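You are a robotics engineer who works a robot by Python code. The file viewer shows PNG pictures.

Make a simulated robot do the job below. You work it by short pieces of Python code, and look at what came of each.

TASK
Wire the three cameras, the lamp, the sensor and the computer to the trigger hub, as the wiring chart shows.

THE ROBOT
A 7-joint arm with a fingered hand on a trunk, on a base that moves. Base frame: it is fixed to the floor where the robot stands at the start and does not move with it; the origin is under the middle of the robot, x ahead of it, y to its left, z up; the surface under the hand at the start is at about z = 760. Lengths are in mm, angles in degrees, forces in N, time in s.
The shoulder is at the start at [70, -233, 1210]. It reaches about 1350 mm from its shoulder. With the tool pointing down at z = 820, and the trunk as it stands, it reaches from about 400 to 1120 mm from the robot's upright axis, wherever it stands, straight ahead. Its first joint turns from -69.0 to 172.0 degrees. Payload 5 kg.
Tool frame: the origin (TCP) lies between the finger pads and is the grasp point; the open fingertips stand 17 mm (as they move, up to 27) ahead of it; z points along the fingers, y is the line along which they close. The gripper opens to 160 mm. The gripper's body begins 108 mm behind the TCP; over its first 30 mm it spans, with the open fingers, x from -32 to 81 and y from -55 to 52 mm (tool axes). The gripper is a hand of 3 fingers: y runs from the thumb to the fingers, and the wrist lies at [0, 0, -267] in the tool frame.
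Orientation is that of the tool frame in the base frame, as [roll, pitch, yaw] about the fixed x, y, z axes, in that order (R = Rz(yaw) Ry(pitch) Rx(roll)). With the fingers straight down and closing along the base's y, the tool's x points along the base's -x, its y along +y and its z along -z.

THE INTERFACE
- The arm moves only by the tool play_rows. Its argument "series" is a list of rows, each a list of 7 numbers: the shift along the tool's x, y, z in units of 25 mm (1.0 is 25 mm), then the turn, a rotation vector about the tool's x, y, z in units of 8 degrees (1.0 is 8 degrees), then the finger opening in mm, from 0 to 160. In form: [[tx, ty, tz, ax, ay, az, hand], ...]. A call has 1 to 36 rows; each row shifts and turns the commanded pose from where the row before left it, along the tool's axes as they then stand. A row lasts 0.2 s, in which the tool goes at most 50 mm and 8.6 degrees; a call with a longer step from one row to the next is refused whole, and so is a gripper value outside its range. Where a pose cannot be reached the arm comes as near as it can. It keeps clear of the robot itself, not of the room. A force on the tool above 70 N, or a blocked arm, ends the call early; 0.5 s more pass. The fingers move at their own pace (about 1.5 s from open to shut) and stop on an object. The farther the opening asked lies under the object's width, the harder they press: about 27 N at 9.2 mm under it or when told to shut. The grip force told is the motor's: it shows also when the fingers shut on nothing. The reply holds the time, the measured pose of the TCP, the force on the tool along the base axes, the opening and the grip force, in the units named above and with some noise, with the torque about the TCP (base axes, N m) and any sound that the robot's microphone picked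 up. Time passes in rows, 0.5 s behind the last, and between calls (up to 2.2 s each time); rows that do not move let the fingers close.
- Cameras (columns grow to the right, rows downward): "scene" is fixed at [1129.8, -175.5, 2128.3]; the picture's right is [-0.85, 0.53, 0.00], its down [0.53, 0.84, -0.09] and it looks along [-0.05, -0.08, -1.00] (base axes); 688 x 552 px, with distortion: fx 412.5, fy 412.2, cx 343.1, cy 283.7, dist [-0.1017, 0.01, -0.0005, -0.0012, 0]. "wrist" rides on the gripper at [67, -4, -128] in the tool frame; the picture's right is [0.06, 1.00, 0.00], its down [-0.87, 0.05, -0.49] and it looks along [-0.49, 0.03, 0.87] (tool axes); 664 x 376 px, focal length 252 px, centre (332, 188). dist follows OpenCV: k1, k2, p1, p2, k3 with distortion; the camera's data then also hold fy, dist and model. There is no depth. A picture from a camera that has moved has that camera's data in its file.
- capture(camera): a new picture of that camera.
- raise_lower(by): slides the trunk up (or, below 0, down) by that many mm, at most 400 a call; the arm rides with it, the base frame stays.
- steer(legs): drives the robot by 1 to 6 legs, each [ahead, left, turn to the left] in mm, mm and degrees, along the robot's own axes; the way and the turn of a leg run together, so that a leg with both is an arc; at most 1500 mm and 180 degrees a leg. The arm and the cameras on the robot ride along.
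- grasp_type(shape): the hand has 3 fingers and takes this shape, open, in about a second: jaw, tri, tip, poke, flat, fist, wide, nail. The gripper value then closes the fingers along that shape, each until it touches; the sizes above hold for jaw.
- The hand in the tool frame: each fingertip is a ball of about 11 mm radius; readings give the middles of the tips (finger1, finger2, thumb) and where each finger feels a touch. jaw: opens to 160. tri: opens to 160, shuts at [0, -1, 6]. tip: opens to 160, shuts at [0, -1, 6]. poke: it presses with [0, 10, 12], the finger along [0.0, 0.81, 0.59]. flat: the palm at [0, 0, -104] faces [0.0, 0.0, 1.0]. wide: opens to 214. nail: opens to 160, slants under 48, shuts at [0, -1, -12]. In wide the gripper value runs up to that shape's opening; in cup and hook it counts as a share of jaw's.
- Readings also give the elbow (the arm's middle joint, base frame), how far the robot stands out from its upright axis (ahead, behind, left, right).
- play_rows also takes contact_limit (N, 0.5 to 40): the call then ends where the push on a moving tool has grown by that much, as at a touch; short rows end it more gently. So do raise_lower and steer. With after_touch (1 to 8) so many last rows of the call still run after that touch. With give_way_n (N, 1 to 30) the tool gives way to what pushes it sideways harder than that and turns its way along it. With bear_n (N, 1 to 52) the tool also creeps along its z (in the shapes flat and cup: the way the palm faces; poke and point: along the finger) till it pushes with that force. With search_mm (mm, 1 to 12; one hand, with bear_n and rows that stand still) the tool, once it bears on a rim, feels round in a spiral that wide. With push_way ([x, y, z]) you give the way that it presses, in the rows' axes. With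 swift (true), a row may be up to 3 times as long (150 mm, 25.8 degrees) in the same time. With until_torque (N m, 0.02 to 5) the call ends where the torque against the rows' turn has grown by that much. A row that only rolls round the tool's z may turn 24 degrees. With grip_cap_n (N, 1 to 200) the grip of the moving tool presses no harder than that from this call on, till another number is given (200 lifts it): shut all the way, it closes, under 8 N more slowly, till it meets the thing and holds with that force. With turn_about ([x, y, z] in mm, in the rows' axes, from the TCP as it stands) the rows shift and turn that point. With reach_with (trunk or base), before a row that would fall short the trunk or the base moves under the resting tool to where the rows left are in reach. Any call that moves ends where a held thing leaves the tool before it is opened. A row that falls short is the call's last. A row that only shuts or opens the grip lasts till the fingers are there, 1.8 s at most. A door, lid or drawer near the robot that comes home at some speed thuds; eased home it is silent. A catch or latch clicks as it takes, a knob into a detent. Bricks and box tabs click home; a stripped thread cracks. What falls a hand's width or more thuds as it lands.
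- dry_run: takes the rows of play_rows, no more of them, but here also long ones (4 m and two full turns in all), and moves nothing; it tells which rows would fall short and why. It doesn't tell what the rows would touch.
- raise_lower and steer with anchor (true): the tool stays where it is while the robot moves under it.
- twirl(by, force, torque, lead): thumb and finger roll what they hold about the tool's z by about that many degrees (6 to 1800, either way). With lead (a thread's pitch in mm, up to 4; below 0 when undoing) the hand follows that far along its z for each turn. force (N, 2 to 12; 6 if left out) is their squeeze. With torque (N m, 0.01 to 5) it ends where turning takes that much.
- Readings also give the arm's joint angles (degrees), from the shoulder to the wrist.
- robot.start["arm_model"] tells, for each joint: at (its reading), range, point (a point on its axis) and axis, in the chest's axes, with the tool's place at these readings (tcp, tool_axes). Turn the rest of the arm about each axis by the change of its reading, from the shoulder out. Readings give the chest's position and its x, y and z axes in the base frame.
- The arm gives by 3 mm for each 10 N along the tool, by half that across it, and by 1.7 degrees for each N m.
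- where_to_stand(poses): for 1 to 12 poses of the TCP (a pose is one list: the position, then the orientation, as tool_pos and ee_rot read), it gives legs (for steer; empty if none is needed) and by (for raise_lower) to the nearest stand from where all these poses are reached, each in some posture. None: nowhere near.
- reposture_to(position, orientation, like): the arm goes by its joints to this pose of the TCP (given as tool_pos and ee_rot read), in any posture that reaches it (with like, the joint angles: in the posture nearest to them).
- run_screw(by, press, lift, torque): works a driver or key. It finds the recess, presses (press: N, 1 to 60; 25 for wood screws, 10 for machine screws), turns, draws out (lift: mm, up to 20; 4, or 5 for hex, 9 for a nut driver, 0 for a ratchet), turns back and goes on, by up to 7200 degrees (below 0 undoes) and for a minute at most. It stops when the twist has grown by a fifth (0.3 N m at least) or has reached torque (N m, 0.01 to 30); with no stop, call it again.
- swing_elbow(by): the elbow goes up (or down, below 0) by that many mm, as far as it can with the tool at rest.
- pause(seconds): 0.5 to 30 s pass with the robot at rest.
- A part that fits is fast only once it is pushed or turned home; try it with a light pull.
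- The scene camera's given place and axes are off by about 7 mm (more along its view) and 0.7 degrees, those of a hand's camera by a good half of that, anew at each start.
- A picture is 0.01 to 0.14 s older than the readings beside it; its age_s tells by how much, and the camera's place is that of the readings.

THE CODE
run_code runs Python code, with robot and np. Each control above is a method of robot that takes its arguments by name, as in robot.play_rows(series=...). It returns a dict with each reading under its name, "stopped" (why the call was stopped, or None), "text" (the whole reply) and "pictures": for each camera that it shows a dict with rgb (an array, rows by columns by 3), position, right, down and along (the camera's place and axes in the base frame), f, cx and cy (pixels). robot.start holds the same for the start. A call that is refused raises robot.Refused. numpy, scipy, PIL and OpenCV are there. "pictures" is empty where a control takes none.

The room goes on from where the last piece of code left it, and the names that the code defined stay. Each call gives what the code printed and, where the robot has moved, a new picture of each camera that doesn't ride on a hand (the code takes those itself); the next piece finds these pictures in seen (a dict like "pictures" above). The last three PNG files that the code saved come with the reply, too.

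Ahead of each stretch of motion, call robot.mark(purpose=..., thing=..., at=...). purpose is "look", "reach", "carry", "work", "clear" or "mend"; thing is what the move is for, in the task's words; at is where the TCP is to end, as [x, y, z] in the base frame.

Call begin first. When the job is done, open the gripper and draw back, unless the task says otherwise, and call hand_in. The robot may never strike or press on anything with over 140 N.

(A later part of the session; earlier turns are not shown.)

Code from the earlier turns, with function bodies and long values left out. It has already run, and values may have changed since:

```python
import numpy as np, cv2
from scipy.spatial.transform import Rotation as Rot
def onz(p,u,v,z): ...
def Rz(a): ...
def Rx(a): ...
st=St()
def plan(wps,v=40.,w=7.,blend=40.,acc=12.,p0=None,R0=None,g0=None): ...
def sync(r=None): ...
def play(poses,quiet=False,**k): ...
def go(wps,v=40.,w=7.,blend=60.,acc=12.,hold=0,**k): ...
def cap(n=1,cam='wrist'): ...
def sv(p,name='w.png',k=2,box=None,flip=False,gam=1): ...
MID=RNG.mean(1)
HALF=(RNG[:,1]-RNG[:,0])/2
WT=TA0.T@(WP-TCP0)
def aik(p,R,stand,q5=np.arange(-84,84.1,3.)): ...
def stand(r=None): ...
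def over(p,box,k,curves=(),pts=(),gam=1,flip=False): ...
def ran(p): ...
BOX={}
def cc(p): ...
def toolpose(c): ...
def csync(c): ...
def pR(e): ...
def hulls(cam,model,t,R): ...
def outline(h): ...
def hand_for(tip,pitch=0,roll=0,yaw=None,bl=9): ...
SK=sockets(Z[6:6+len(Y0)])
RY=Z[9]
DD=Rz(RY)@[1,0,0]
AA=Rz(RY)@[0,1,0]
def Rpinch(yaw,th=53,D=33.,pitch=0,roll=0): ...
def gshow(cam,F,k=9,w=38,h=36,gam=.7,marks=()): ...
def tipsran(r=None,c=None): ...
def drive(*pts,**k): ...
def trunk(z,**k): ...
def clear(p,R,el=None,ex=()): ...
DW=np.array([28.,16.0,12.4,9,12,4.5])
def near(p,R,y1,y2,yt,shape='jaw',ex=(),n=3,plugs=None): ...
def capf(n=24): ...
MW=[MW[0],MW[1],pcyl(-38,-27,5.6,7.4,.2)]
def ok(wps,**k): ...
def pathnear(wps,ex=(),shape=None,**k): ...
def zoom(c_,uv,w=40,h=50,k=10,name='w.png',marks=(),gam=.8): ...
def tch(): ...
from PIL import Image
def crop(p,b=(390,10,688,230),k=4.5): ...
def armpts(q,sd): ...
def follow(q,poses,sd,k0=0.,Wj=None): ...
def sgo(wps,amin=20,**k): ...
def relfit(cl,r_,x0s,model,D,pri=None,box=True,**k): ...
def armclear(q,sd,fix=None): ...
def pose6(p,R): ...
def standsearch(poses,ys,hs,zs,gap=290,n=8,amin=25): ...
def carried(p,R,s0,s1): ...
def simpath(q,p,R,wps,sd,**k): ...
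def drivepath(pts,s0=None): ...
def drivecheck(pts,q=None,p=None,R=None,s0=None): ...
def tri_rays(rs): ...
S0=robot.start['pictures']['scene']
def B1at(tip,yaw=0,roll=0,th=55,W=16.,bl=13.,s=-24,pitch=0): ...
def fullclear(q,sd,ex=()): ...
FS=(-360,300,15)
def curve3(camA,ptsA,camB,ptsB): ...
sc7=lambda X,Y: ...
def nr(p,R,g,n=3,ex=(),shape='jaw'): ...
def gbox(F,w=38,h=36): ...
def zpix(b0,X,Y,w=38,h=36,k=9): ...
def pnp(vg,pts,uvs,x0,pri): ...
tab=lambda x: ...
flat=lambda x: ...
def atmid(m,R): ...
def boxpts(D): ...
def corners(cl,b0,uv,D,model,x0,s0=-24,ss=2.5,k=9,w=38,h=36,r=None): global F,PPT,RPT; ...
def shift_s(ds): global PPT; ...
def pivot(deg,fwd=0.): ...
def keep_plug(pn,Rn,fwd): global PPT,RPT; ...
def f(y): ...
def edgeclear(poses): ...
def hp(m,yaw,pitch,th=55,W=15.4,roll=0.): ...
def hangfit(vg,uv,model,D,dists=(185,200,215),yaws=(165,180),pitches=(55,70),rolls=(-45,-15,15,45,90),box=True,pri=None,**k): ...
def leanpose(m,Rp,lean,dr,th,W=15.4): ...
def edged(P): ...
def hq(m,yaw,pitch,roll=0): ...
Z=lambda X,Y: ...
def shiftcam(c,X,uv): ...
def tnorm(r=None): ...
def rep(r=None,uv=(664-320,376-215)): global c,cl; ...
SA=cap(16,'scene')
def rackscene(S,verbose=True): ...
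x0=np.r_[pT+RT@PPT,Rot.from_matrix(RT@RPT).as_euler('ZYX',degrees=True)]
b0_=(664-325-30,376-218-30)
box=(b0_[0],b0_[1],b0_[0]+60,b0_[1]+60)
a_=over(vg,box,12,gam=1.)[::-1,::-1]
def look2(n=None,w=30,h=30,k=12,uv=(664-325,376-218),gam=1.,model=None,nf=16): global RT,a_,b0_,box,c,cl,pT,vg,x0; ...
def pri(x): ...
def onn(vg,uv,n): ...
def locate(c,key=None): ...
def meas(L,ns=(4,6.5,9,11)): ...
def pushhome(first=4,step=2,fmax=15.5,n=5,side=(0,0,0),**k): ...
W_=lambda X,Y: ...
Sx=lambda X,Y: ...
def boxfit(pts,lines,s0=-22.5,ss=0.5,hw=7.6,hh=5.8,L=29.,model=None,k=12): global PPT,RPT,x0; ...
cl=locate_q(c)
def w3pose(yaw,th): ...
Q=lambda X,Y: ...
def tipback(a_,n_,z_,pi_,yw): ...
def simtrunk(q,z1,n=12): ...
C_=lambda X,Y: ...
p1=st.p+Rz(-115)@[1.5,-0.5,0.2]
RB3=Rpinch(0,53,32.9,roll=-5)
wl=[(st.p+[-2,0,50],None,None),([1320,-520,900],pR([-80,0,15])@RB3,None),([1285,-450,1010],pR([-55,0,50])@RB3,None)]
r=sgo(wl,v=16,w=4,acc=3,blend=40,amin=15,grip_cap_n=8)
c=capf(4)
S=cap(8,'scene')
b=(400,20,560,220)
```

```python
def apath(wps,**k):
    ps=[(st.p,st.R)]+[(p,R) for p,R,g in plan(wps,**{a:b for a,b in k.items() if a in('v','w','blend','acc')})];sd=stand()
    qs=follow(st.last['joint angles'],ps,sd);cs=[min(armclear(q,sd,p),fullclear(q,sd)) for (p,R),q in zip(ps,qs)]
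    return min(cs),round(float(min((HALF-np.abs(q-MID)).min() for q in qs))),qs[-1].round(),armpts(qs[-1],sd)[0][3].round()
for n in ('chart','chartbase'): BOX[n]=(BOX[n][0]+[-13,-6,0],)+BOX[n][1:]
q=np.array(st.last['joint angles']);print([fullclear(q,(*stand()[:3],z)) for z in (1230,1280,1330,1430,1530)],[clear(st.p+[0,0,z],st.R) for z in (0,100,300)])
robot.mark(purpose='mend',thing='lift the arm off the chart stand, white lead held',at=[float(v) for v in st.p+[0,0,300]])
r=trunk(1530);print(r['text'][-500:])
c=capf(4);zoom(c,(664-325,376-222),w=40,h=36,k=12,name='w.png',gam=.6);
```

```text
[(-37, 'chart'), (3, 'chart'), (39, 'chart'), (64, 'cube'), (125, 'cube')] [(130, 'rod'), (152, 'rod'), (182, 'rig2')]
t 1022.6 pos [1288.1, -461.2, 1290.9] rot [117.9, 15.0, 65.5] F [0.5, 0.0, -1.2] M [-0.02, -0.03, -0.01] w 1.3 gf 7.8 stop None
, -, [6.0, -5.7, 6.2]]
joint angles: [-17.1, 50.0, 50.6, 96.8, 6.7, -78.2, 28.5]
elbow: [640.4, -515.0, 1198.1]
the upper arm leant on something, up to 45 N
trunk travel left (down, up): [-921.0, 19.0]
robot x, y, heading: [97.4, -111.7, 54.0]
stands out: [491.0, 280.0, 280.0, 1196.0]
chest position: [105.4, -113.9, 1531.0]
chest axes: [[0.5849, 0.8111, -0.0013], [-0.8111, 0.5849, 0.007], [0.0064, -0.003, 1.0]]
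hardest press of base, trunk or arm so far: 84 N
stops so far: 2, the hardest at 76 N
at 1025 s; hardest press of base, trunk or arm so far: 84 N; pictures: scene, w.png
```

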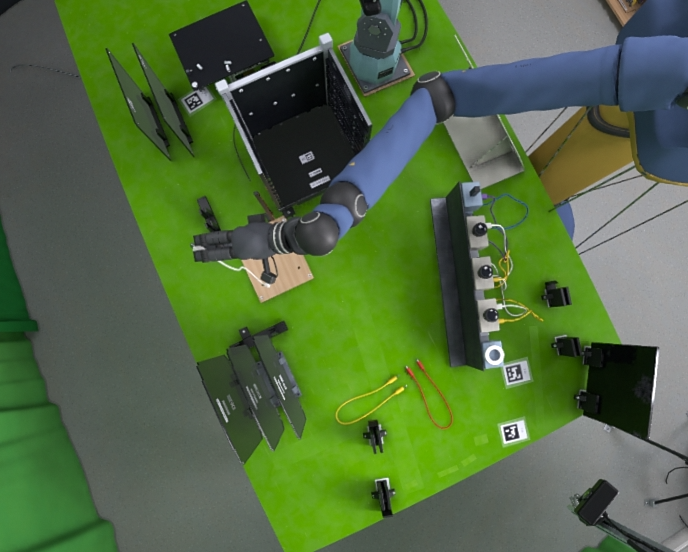

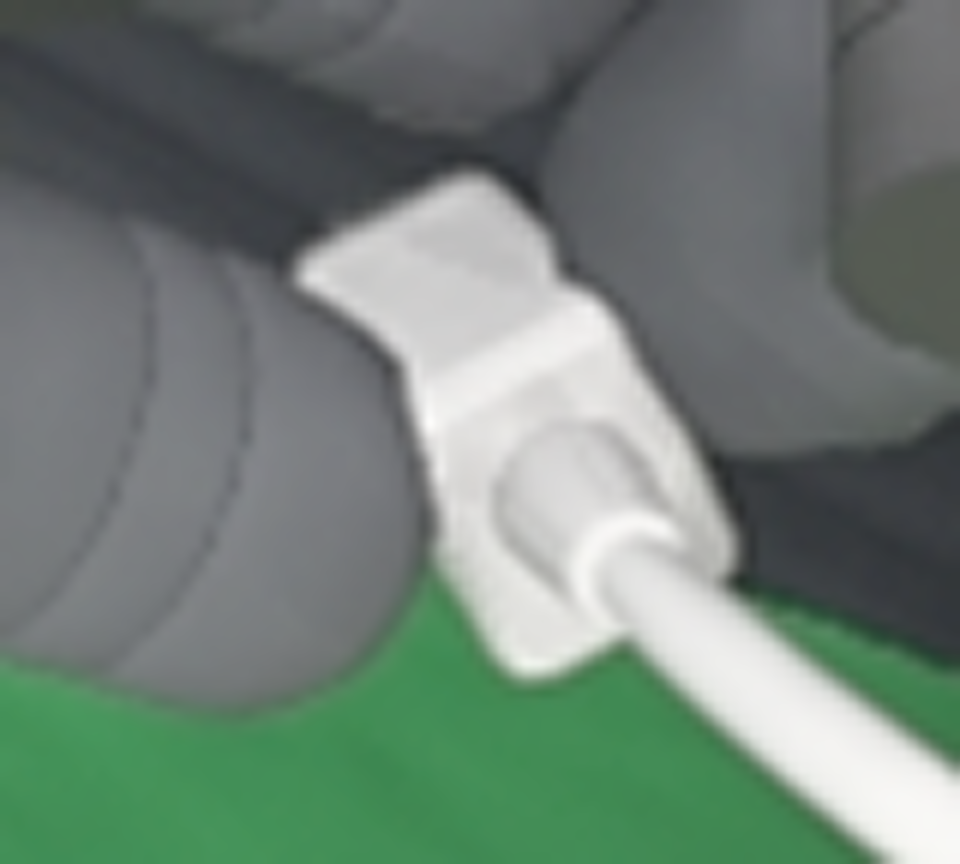

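```python
robot.mark(purpose='carry',thing='white lead to CAM B DATA',at=[float(v) for v in SK['B_DATA']])
for pc_ in ([1150,-20,1535],[1200,-60,1535]):
    Rc=pR([5,0,92])@RB3
    wl=[([1240,-340,1400],pR([-30,0,85])@RB3,None),(pc_,Rc,None)]
    a=apath(wl,v=25,w=5,blend=90);print(a,pathnear(wl,v=25,w=5,blend=90)[:2]);ok(wl,v=25,w=5,blend=90)
    drivecheck([FS],q=np.array(a[2]),p=np.array(pc_,float),R=Rc)
```

```text
((30, 'lens-124'), -3, array([ 35.,  29.,  61., 114., -87., -41.,  83.]), array([ 739., -137., 1159.])) [('rig2', (133.0, 'wrist')), ('rod', (247.2, 'th2.0'))]
26 clear (133, 'rig2') | every row is in reach
arm (118, 'lens-124') hand (202, 'rig2') table gap -57 end [-360.  300.   15. 1531.] [ 516. -291. 1535.]
((30, 'lens-124'), -2, array([ 37.,  32.,  64., 106., -86., -40.,  77.]), array([ 758., -153., 1180.])) [('rig2', (132.6, 'wrist')), ('rod', (247.2, 'th2.0'))]
24 clear (133, 'rig2') | every row is in reach
arm (83, 'rig2') hand (144, 'rig2') table gap -57 end [-360.  300.   15. 1531.] [ 529. -354. 1535.]
at 1027 s; hardest press of base, trunk or arm so far: 84 N; pictures: scene
```

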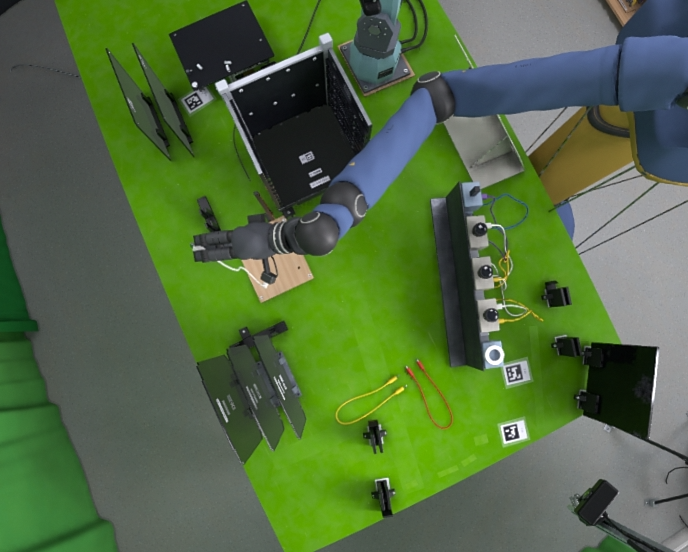

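```python
q0=np.array(st.last['joint angles']);sd=stand();o=aik(st.p,st.R,sd,np.arange(-84,84.1,3.))
pc_=np.array([1150,-20,1535.])
for ez in (1280,1340,1400):
    oo=o[(np.abs(o[:,10]-ez)<25)&(o[:,9]<-400)];q=oo[np.argmin(np.abs(oo[:,:7]-q0).sum(1))]
    wl=[([1240,-340,1400],pR([-30,0,85])@RB3,0),(pc_,Rc,0)]
    s_=simpath(q[:7],st.p,st.R,wl,sd,v=25,w=5,blend=90);print(q.round(),fullclear(q,sd),s_,armpts(s_[3],sd)[0][3].round());drivecheck([FS],q=s_[3],p=pc_,R=Rc)
```

```text
[ -25.   55.   53.   94.  -21.  -76.   61.   39.  649. -558. 1259.] (112, 'rig2') (28, 4, (103, 'rig2'), array([ -6.,  52.,  51., 116., -42., -25.,  94.]), 0) [ 689. -471. 1211.]
arm (111, 'chart') hand (202, 'rig2') table gap -57 end [-360.  300.   15. 1531.] [ 516. -291. 1535.]
[ -34.   61.   56.   93.  -39.  -73.   85.   32.  662. -587. 1322.] (68, 'rig2') (23, 1, (62, 'rig2'), array([-34.,  63.,  57., 116., -23., -21., 103.]), 0) [ 674. -584. 1335.]
arm (66, 'rig2') hand (202, 'rig2') table gap -57 end [-360.  300.   15. 1531.] [ 516. -291. 1535.]
[ -45.   66.   60.   92.  -48.  -69.  101.   21.  675. -604. 1384.] (29, 'rig2') (10, 1, (21, 'rig2'), array([-50.,  67.,  65., 117., -14., -20., 107.]), 0) [ 672. -612. 1401.]
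arm (36, 'rig2') hand (202, 'rig2') table gap -57 end [-360.  300.   15. 1531.] [ 516. -291. 1535.]
at 1027 s; hardest press of base, trunk or arm so far: 84 N; pictures: none, as the robot has not moved
```

```python
r=robot.swing_elbow(by=75.);st.last=r;sync();print(r['elbow'],r['joint angles'],r['stopped'])
wl=[([1240,-330,1410],pR([-28,0,88])@RB3,None)]
r=sgo(wl,v=22,w=5,acc=5,amin=60);print(r['elbow'],r['joint angles'],r['touch'])
if not r['stopped']:
    wl=[(pc_,Rc,None)];r=sgo(wl,v=25,w=5,acc=5,amin=70);print(r['elbow'],r['joint angles'],r['touch'])
    drivecheck([FS]);c=capf(4);zoom(c,(664-325,376-222),w=40,h=36,k=12,name='w.png',gam=.6)
```

```text
[651.1, -565.8, 1272.4] [-28.4, 56.4, 56.1, 96.0, -27.9, -76.8, 68.5] None
15 clear (130, 'rig2') | every row is in reach
arm ((82, 'rig2'), 34, array([-20.,  40.,  66., 110., -25., -36.,  73.]), array([ 563., -523., 1148.]))
t 1035.4 pos [1238.8, -330.0, 1410.3] rot [91.5, -21.7, 98.9] F [-0.2, 0.7, -0.6] M [-0.01, 0.0, -0.03] w 1.3 gf 8.1 stop None
[560.4, -541.6, 1158.9] [-24.1, 41.3, 65.1, 110.5, -20.9, -34.6, 74.0] [[11.7, 6.4, 5.6], None, [4.6, -5.4, 5.1]]
18 clear (132, 'rig2') | every row is in reach
arm ((92, 'rig2'), 26, array([-17.,  57.,  54., 118., -36., -24.,  99.]), array([ 680., -527., 1258.]))
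t 1040.4 pos [1147.8, -19.3, 1533.7] rot [88.7, -24.6, 132.8] F [-0.8, 0.0, -1.2] M [-0.01, -0.01, 0.01] w 1.3 gf 7.7 stop None
[679.5, -519.9, 1248.9] [-16.8, 56.3, 53.7, 118.0, -35.5, -23.7, 98.0] [[11.0, 5.9, 6.8], None, [5.6, -5.5, 4.7]]
arm (108, 'rig2') hand (202, 'rig2') table gap -57 end [-360.  300.   15. 1530.] [ 516. -291. 1535.]
at 1042 s; hardest press of base, trunk or arm so far: 84 N; pictures: scene, w.png
```

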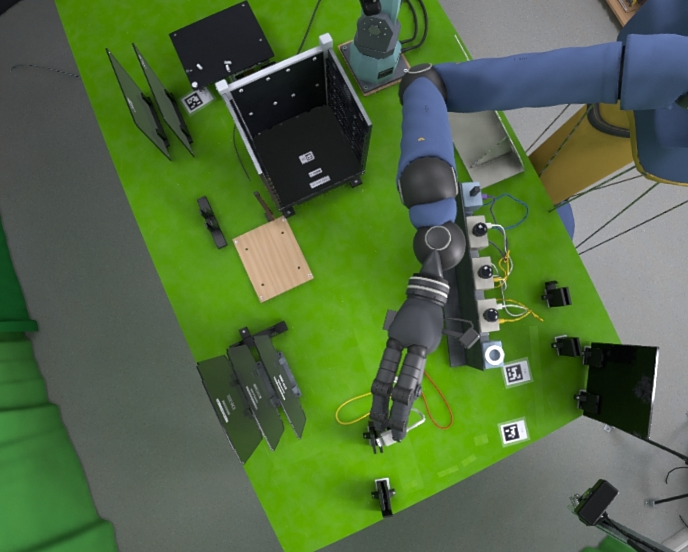

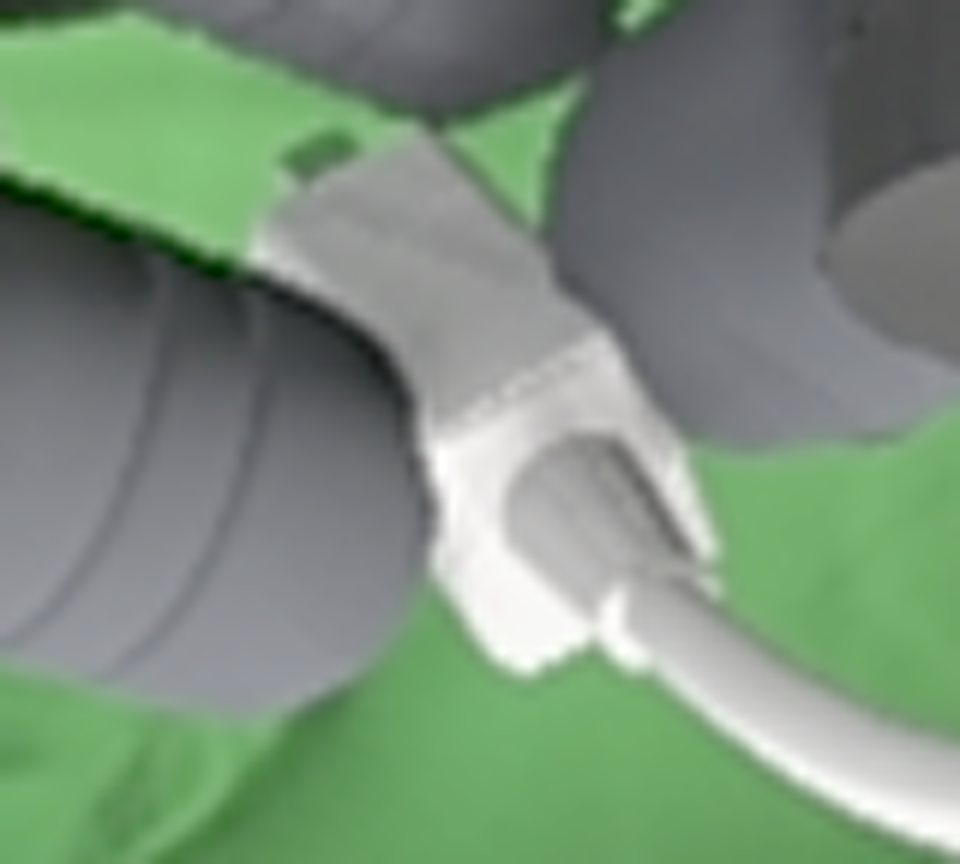

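```python
r=drive(FS);print(r['finger_force'],r.get('touch'),r['fingertips'],r['elbow'])
c=capf(12);vg=cc(c);pT,RT=toolpose(c);t=np.array(st.last['fingertips']);m_=pT+RT@(t[0]+t[2])/2
Rp0=RT@RB3.T@Rx(-90);e0=Rot.from_matrix(Rp0).as_euler('ZYX',degrees=True);print(e0)
def pri(x):
    o=pR(x[3:]).T@(m_-x[:3]);return [(o[0]+21)/2,(o[2]+.8)/0.5]
x0s=[np.r_[m_-pR(e0+[dy,dp,0])@[-21,-5.3,0],e0+[dy,dp,0]] for dy in (-10,-17,-24) for dp in (0,-6)]
F=relfit(c,st.last,x0s,MW,DW,pri);Image.fromarray(gshow(vg,F,w=30,h=30,k=10)).save('f.png')
```

```text
t 1045.4 pos [508.7, -290.6, 1535.5] rot [88.7, -24.6, 93.8] F [0.0, 0.7, -1.2] M [-0.01, 0.0, -0.03] w 1.3 gf 8.1 stop None
[-366.2, 303.6, 15.1]
8.1 [[11.1, 6.2, 5.3], None, [5.0, -4.9, 4.6]] [[14.4, 13.1, 6.0], [-14.8, 5.3, 4.0], [0.6, -13.3, 5.3]] [-169.6, -386.7, 1252.3]
[-33.79  -0.2    1.99]
sc 41 [-272.13   23.64 1544.48] [-21.52  -5.97  -5.49] [0.58 0.25 0.12 0.33 0.32 0.66] balls [[-20.5, -5.6, 13.0], [-5.4, -19.4, -9.4], [-22.4, -3.8, -16.7]]
at 1050 s; hardest press of base, trunk or arm so far: 84 N; pictures: scene, f.png
```

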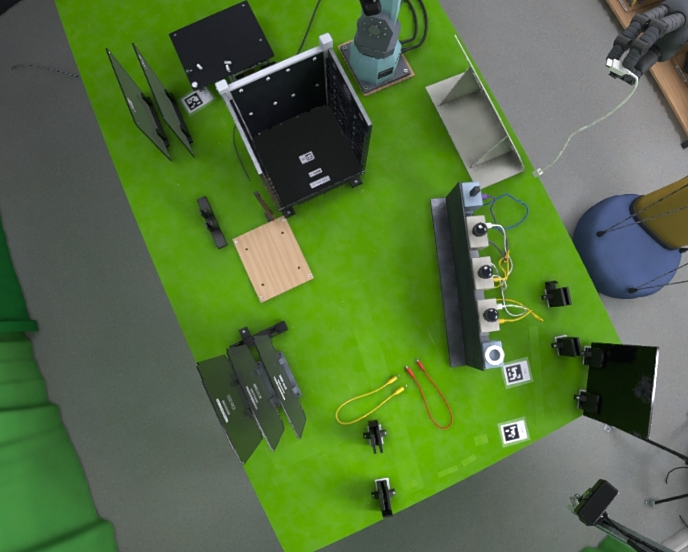

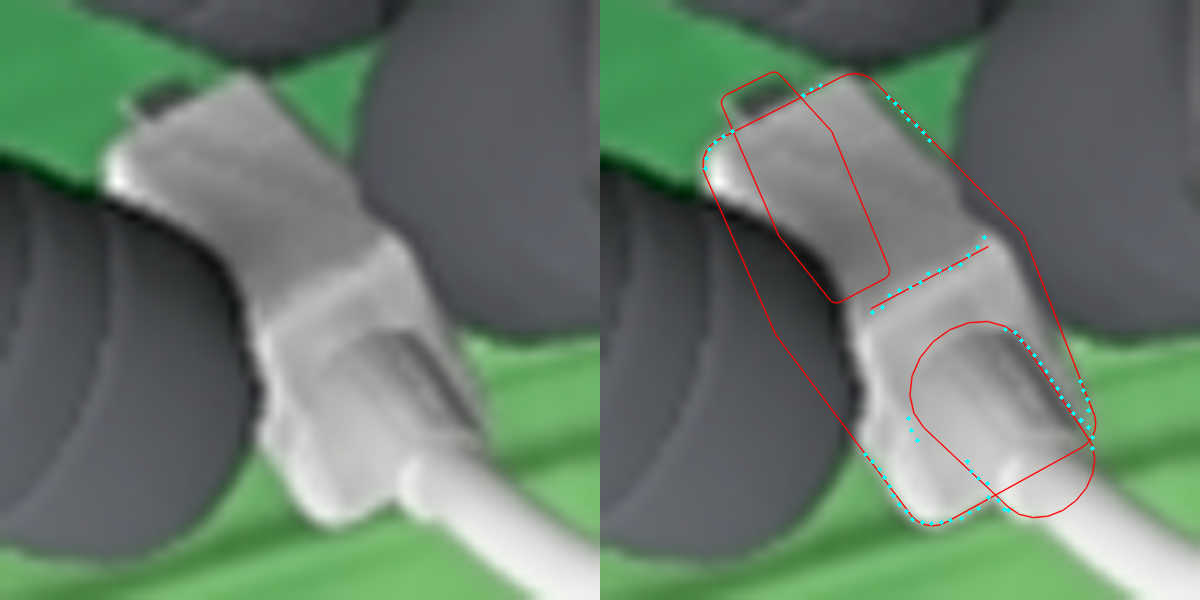

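```python
x=F['x'];x[5]=-4.;RPT,PPT=RT.T@pR(x[3:]),RT.T@(x[:3]-pT);csync(c)
print([onz(seen['scene'],537,172,z).round() for z in (1060,1075,1090)],st.p)
S_=SK['B_DATA'];bl=9.
for yw in (0,-5):
    pe,Re=hand_for(S_+DD*3,yaw=RY+yw,pitch=-1);print(yw,near(pe,Re,13,5,-13.3,n=5),clear(pe,Re,ex=('rack',)),ran(pe+Re@WT).round())
pp,Rp_=hand_for(S_-DD*85+[0,0,14],yaw=RY-14,pitch=-3)
w1=[([340,-150,1400],None,None),([282,-95,1250],Rp_,None),([295,-90,1110],Rp_,None),([420,-75,985],Rp_,None),(pp,Rp_,None)]
print(pp,pathnear(w1,v=22,blend=70));print(apath(w1,v=22,blend=70));ok(w1,v=22,blend=70)
```

```text
[array([ 459., -237., 1060.]), array([ 469., -236., 1075.]), array([ 478., -236., 1090.])] [ 510.66 -291.03 1537.73]
0 [(0.3, 'tops', 'f20.0'), (17.3, 'C_DATA', 'f22.75'), (26.3, 'lens-124', 'f21.75'), (31.5, 'B_TRIG', 'thnail'), (32.9, 'lens0', 'f10.25')] (66, 'chart') [-244.  192.  895.]
-5 [(1.8, 'tops', 'f20.0'), (26.6, 'C_DATA', 'f22.75'), (29.3, 'B_TRIG', 'thnail'), (32.5, 'lens-124', 'f21.75'), (32.8, 'lens0', 'f10.25')] (89, 'lens-124') [-226.  211.  895.]
[559.96 -36.5  913.35] [('B_TRIG', (71.9, 'thnail')), ('holder1', (81.8, 'th2.0')), ('table', (91.1, 'palm')), ('C_DATA', (117.4, 'f20.5'))]
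((105, 'table'), 2, array([ -4.,   9.,  26.,  86., -21.,   9.,  38.]), array([-219.,   -8.,  981.]))
43 clear (98, 'holder1') | every row is in reach
at 1050 s; hardest press of base, trunk or arm so far: 84 N; pictures: scene
```

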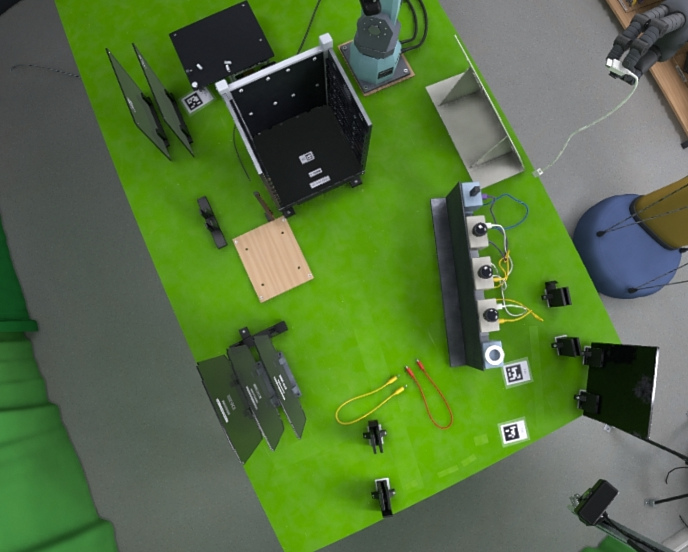

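```python
r=sgo(w1[:2],v=25,w=4,acc=5,blend=70,amin=50);print(r['touch'],r['joint angles'],r['elbow'])
S=cap(3,'scene');sv(S,'o.png',k=5,box=(520,130,688,300))
```

```text
22 clear (387, 'chart') | every row is in reach
arm ((457, 'teal'), 2, array([-32.,  12.,  46., 139., -28., -10.,  72.]), array([-465., -107., 1059.]))
t 1055.5 pos [281.1, -94.4, 1246.0] rot [87.6, -29.3, 102.1] F [0.4, -0.2, -0.5] M [-0.02, -0.02, 0.02] w 1.3 gf 8.1 stop None
[[11.2, 5.4, 6.4], None, [4.8, -5.1, 4.7]] [-32.4, 11.7, 45.8, 138.7, -27.7, -10.1, 70.3] [-458.1, -111.7, 1059.0]
at 1057 s; hardest press of base, trunk or arm so far: 84 N; pictures: scene, o.png
```

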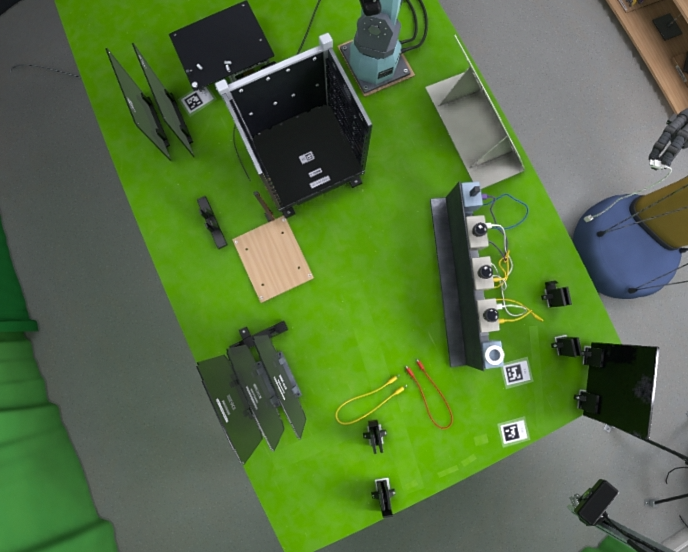

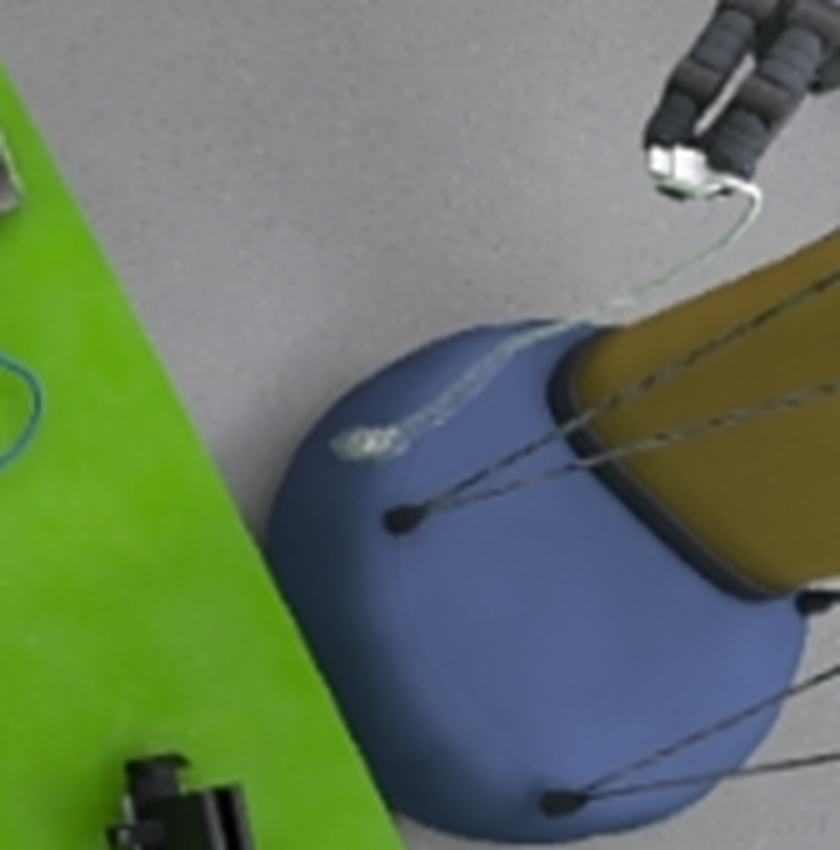

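```python
w2=[([305,-95,1110],Rp_,None),([420,-75,985],Rp_,None),(pp,Rp_,None)]
r=sgo(w2,v=20,w=4,acc=4,blend=70,hold=2,amin=50);print(r['touch'],r['joint angles'],r['elbow'])
look2('B_DATA',gam=.9)
```

```text
28 clear (98, 'holder1') | every row is in reach
arm ((100, 'table'), 5, array([ -4.,  10.,  25.,  85., -20.,  10.,  38.]), array([-215.,  -12.,  982.]))
t 1066.4 pos [557.6, -36.7, 911.0] rot [87.4, -29.4, 102.2] F [0.4, 0.6, 0.1] M [-0.03, -0.02, 0.03] w 2.0 gf 7.8 stop None
[[10.5, 6.0, 5.9], None, [5.0, -4.9, 4.2]] [-4.3, 10.6, 24.7, 85.8, -19.4, 9.7, 38.7] [-211.7, -23.7, 982.0]
sockets ['C_TRIG', 'H_LAMP', 'H_T1', 'H_D3'] shift [-0.71 -1.38  0.73  0.05 -0.02  0.01] res 0.048
F [ 0.1 -0.  -0.2] gf 7.8 ypr [-14.   -2.8  -0.1] tip [ 1.1 85.3 11.3] [[0.2, -0.1, -8.1], None, [-1.1, 1.0, 9.4]]
at 1067 s; hardest press of base, trunk or arm so far: 84 N; pictures: scene, f.png, w.png
```

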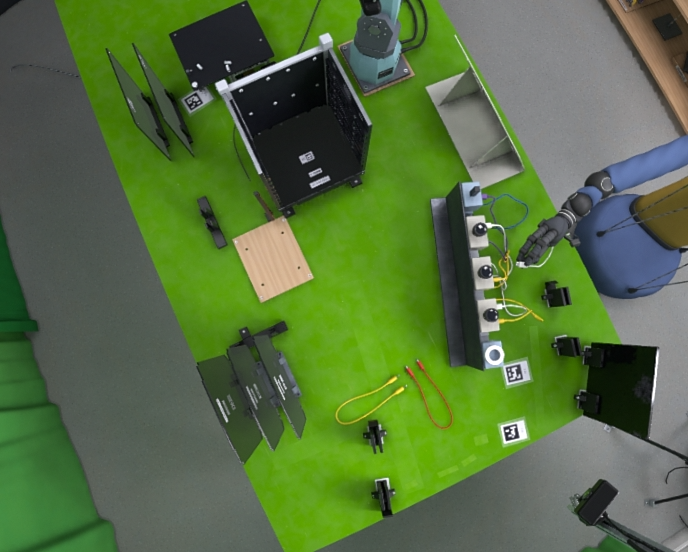

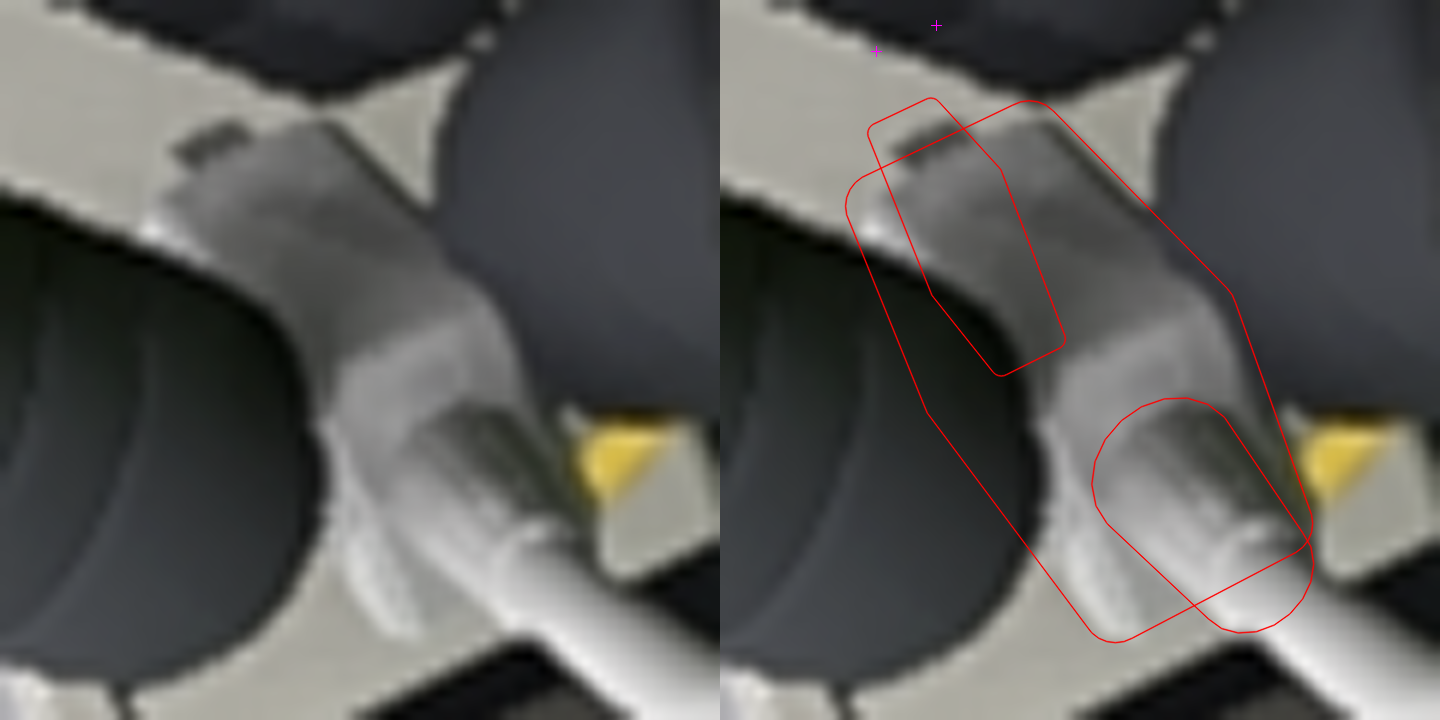

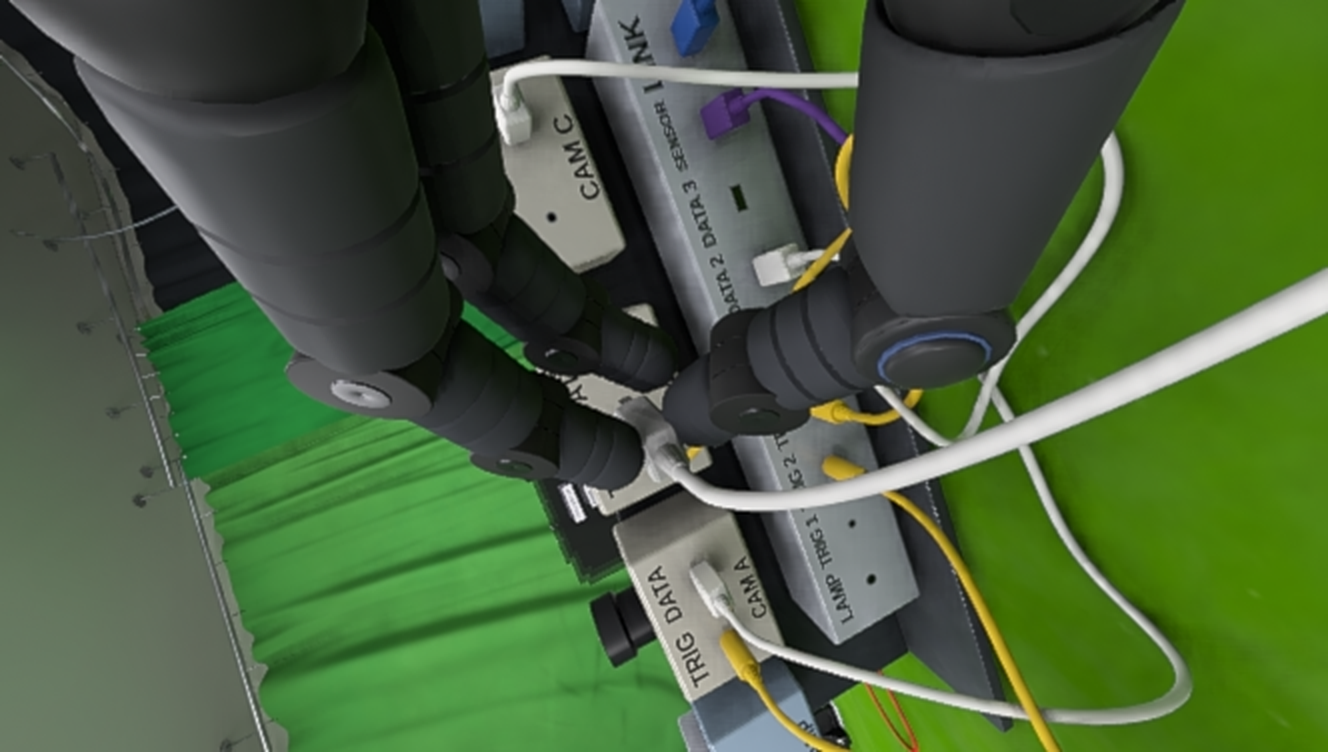

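```python
def sidefit(P_,s0=-20.5,hw=7.4,hh=5.4,L=29.):
    global RPT,PPT,x0
    Pn={'ft':(-.3,-hw,hh),'fb':(-.3,-hw,-hh),'rt':(-L,-hw,hh),'rb':(-L,-hw,-hh),'lt':(-L,hw,hh),'bl':(9.5,-5.8,0),'re':(-L-10,0,0)}
    t=np.array(st.last['fingertips']);m_=pT+RT@(t[0]+t[2])/2
    x=pnp(vg,[Pn[k] for k in P_],[zpix(b0_,*u,w=30,h=30,k=12) for u in P_.values()],x0,lambda x:[((pR(x[3:]).T@(m_-x[:3]))[0]-s0)/0.15])
    RPT,PPT=RT.T@pR(x[3:]),RT.T@(x[:3]-pT);x0=x
    print('tip',(ran(x[:3]+pR(x[3:])@[bl,0,0])-ran(S_)).round(1),'balls',[(pR(x[3:]).T@(pT+RT@q-x[:3])).round(1).tolist() for q in t])
    b_=over(vg,box,12,[outline(q) for q in hulls(vg,MW,x[:3],pR(x[3:]))],gam=.9)[::-1,::-1];Image.fromarray(np.hstack([a_,b_])).save('f.png');return x
bl=10.5
x=sidefit({'ft':(150,208),'fb':(325,122),'rt':(335,372),'rb':(495,295),'lt':(408,635),'bl':(205,135)});csync(cl)
for yw in (-3,-6):
    pe,Re=hand_for(S_+DD*3,yaw=RY+yw,pitch=-1,bl=bl);print(yw,near(pe,Re,13,5,-13.3,n=4),clear(pe,Re,ex=('rack',)),ran(pe+Re@WT).round())
```

```text
res 5.53 [-17.35  95.04 916.87] [-8.54 -2.77  1.16]
tip [ 3.1 84.7 10.9] balls [[-19.7, -4.2, 13.6], [-6.0, -20.4, -8.0], [-21.5, -3.7, -16.1]]
-3 [(3.3, 'tops', 'f20.0'), (30.0, 'B_TRIG', 'f1nail'), (33.3, 'lens0', 'f10.25'), (33.8, 'C_DATA', 'f22.5')] (95, 'lens-124') [-214.  223.  900.]
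-6 [(4.2, 'tops', 'f20.0'), (28.7, 'B_TRIG', 'f1nail'), (33.2, 'lens0', 'f10.25'), (37.5, 'hub', 'th0.0')] (100, 'lens-124') [-202.  233.  900.]
at 1067 s; hardest press of base, trunk or arm so far: 84 N; pictures: f.png
```

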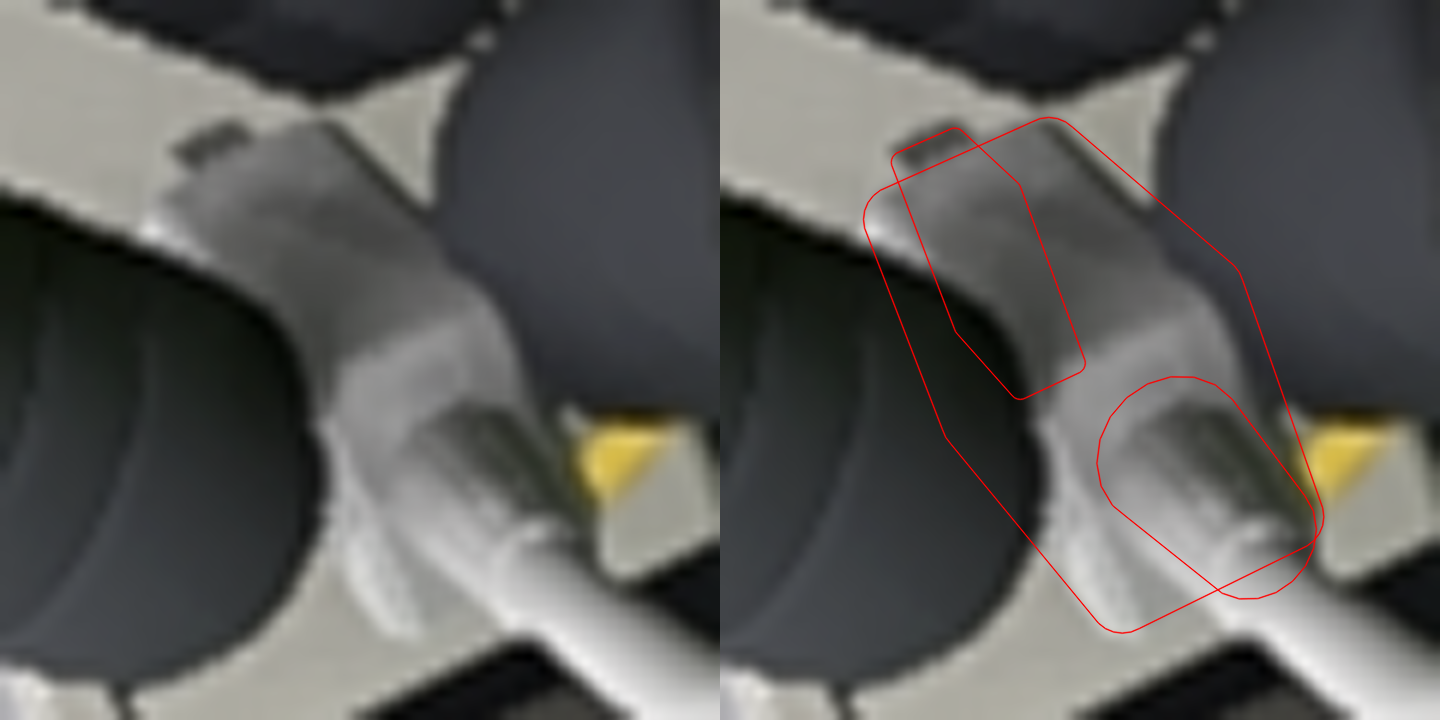

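```python
pe,Re=hand_for(S_-DD*5.5,yaw=RY-1.5,pitch=-1.5,roll=1.5,bl=bl)
r=sgo([(pe-DD*25+[0,0,2],Re,None),(pe,Re,None)],v=10,w=3,acc=3,blend=15,hold=2,amin=40);look2('B_DATA',gam=.9)
```

```text
11 clear (87, 'rack') | every row is in reach
arm ((89, 'chart'), 34, array([  3.,  20.,  23.,  72., -27.,  16.,  43.]), array([-127.,  -82., 1010.]))
t 1069.4 pos [627.9, -78.7, 900.3] rot [88.1, -30.4, 108.6] F [0.5, 0.3, -0.2] M [0.01, 0.0, 0.0] w 2.1 gf 7.9 stop None
sockets ['C_TRIG', 'H_LAMP', 'H_T1', 'H_D3'] shift [-0.8  -1.59  0.65 -0.04  0.    0.03] res 0.18
F [-0.2  0.   0.2] gf 7.9 ypr [-1.6 -1.6  1.6] tip [0.2 5.8 0.3] [[0.3, -0.3, -8.0], None, [-0.5, 0.3, 9.1]]
at 1070 s; hardest press of base, trunk or arm so far: 84 N; pictures: scene, f.png, w.png
```

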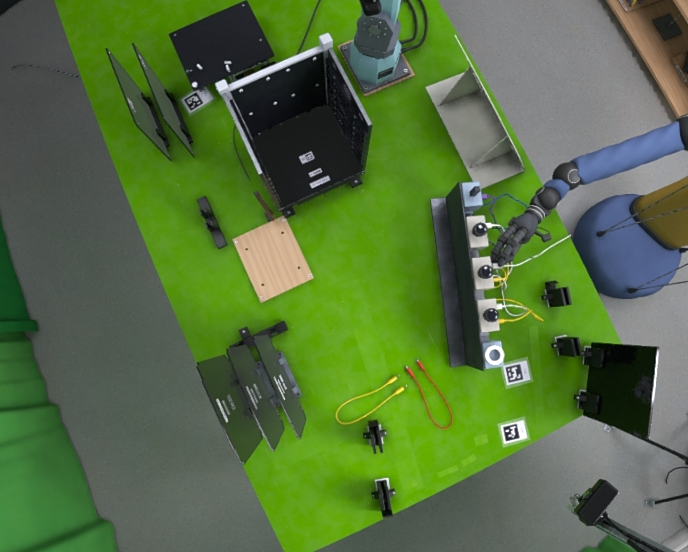

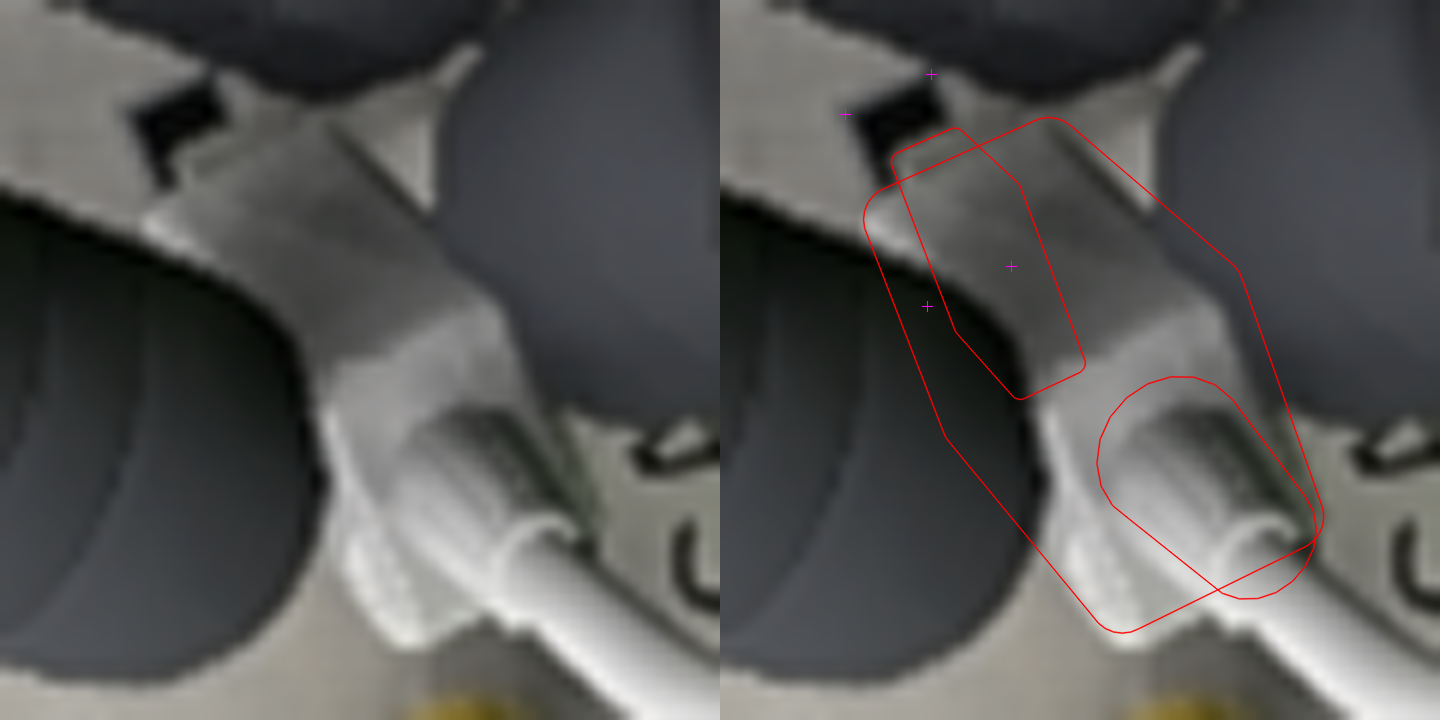

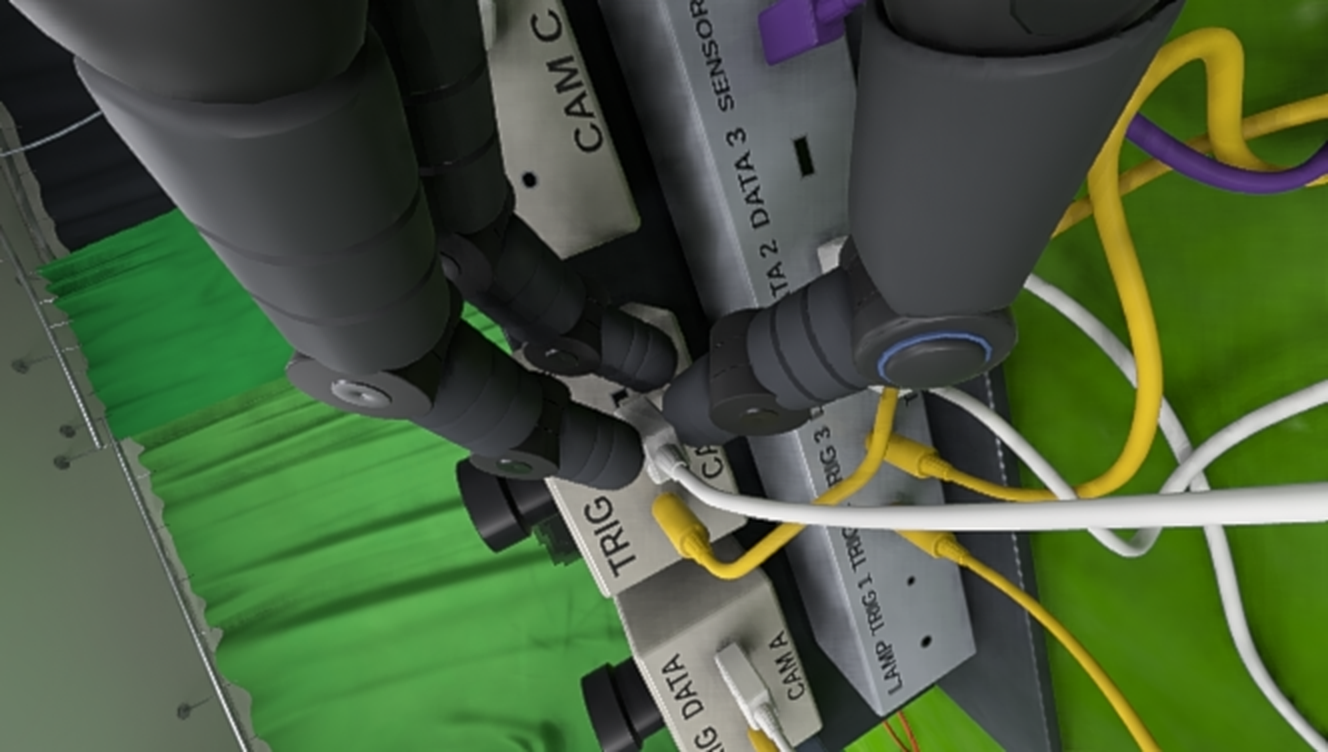

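```python
meas((('blade top',(170,155),0),('blade bot',(240,122),0),('fb',(328,120),10.5),('ft',(148,212),10.5),('lt',(408,650),39.5),('rt',(335,380),39.5),('rb',(500,305),39.5),('re',(545,565),49.5)),ns=(4.5,6,7.5))
meas((('sock top',(126,114),0),('sock bot',(212,74),0)),ns=(0,));print(tipsran(c=cl)-ran(S_),ran(vg['position'])-ran(S_))
```

```text
blade top [[-4.7, 4.5, 1.8], [-5.2, 6.0, 2.0], [-5.7, 7.5, 2.1]]
blade bot [[-4.7, 4.5, -2.7], [-5.2, 6.0, -2.5], [-5.7, 7.5, -2.3]]
fb [[-6.2, 15.0, -5.8], [-6.7, 16.5, -5.6], [-7.2, 18.0, -5.3]]
ft [[-5.8, 15.0, 5.2], [-6.3, 16.5, 5.4], [-6.8, 18.0, 5.5]]
lt [[9.2, 44.0, 4.8], [8.3, 45.5, 4.9], [7.5, 47.0, 5.1]]
rt [[-4.8, 44.0, 3.1], [-5.5, 45.5, 3.3], [-6.1, 47.0, 3.5]]
rb [[-4.6, 44.0, -5.3], [-5.2, 45.5, -5.0], [-5.9, 47.0, -4.7]]
re [[3.0, 54.0, -1.0], [2.2, 55.5, -0.7], [1.3, 57.0, -0.5]]
sock top [[-6.6, 0.0, 2.8]]
sock bot [[-6.6, 0.0, -2.8]]
[[ -3.43  36.49  12.94]
 [-19.54  22.7   -8.69]
 [ -2.19  37.46 -16.81]] [-60.29 169.85  19.44]
at 1070 s; hardest press of base, trunk or arm so far: 84 N; pictures: none, as the robot has not moved
```

```python
csync(cl);robot.mark(purpose='work',thing='white lead, plug into CAM B DATA',at=[float(v) for v in st.p+DD*15])
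p1=st.p-AA*0.7+[0,0,0.2]
r=go([(p1+DD*2.5,None,None),(p1+DD*9.5,None,None)],v=2,acc=2,blend=.5,hold=2,quiet=True);look2('B_DATA',gam=.9);print(tipsran(c=cl)-ran(S_),r['touch'])
```

```text
sockets ['C_TRIG', 'H_LAMP', 'H_T1', 'H_D3'] shift [-0.82 -2.08  0.25  0.01  0.03  0.16] res 0.18
F [-0.5  2.9 -0.4] gf 8.1 ypr [-1.6 -1.7  1.5] tip [-0.5 -2.8  0.1] [[0.4, 1.0, -7.8], None, [-0.3, 0.5, 9.2]]
[[ -3.68  28.26  12.32]
 [-20.3   14.1   -8.85]
 [ -2.97  28.87 -16.99]] [[11.6, 5.2, 5.4], None, [5.4, -5.4, 5.0]]
at 1071 s; hardest press of base, trunk or arm so far: 84 N; pictures: scene, f.png, w.png
```

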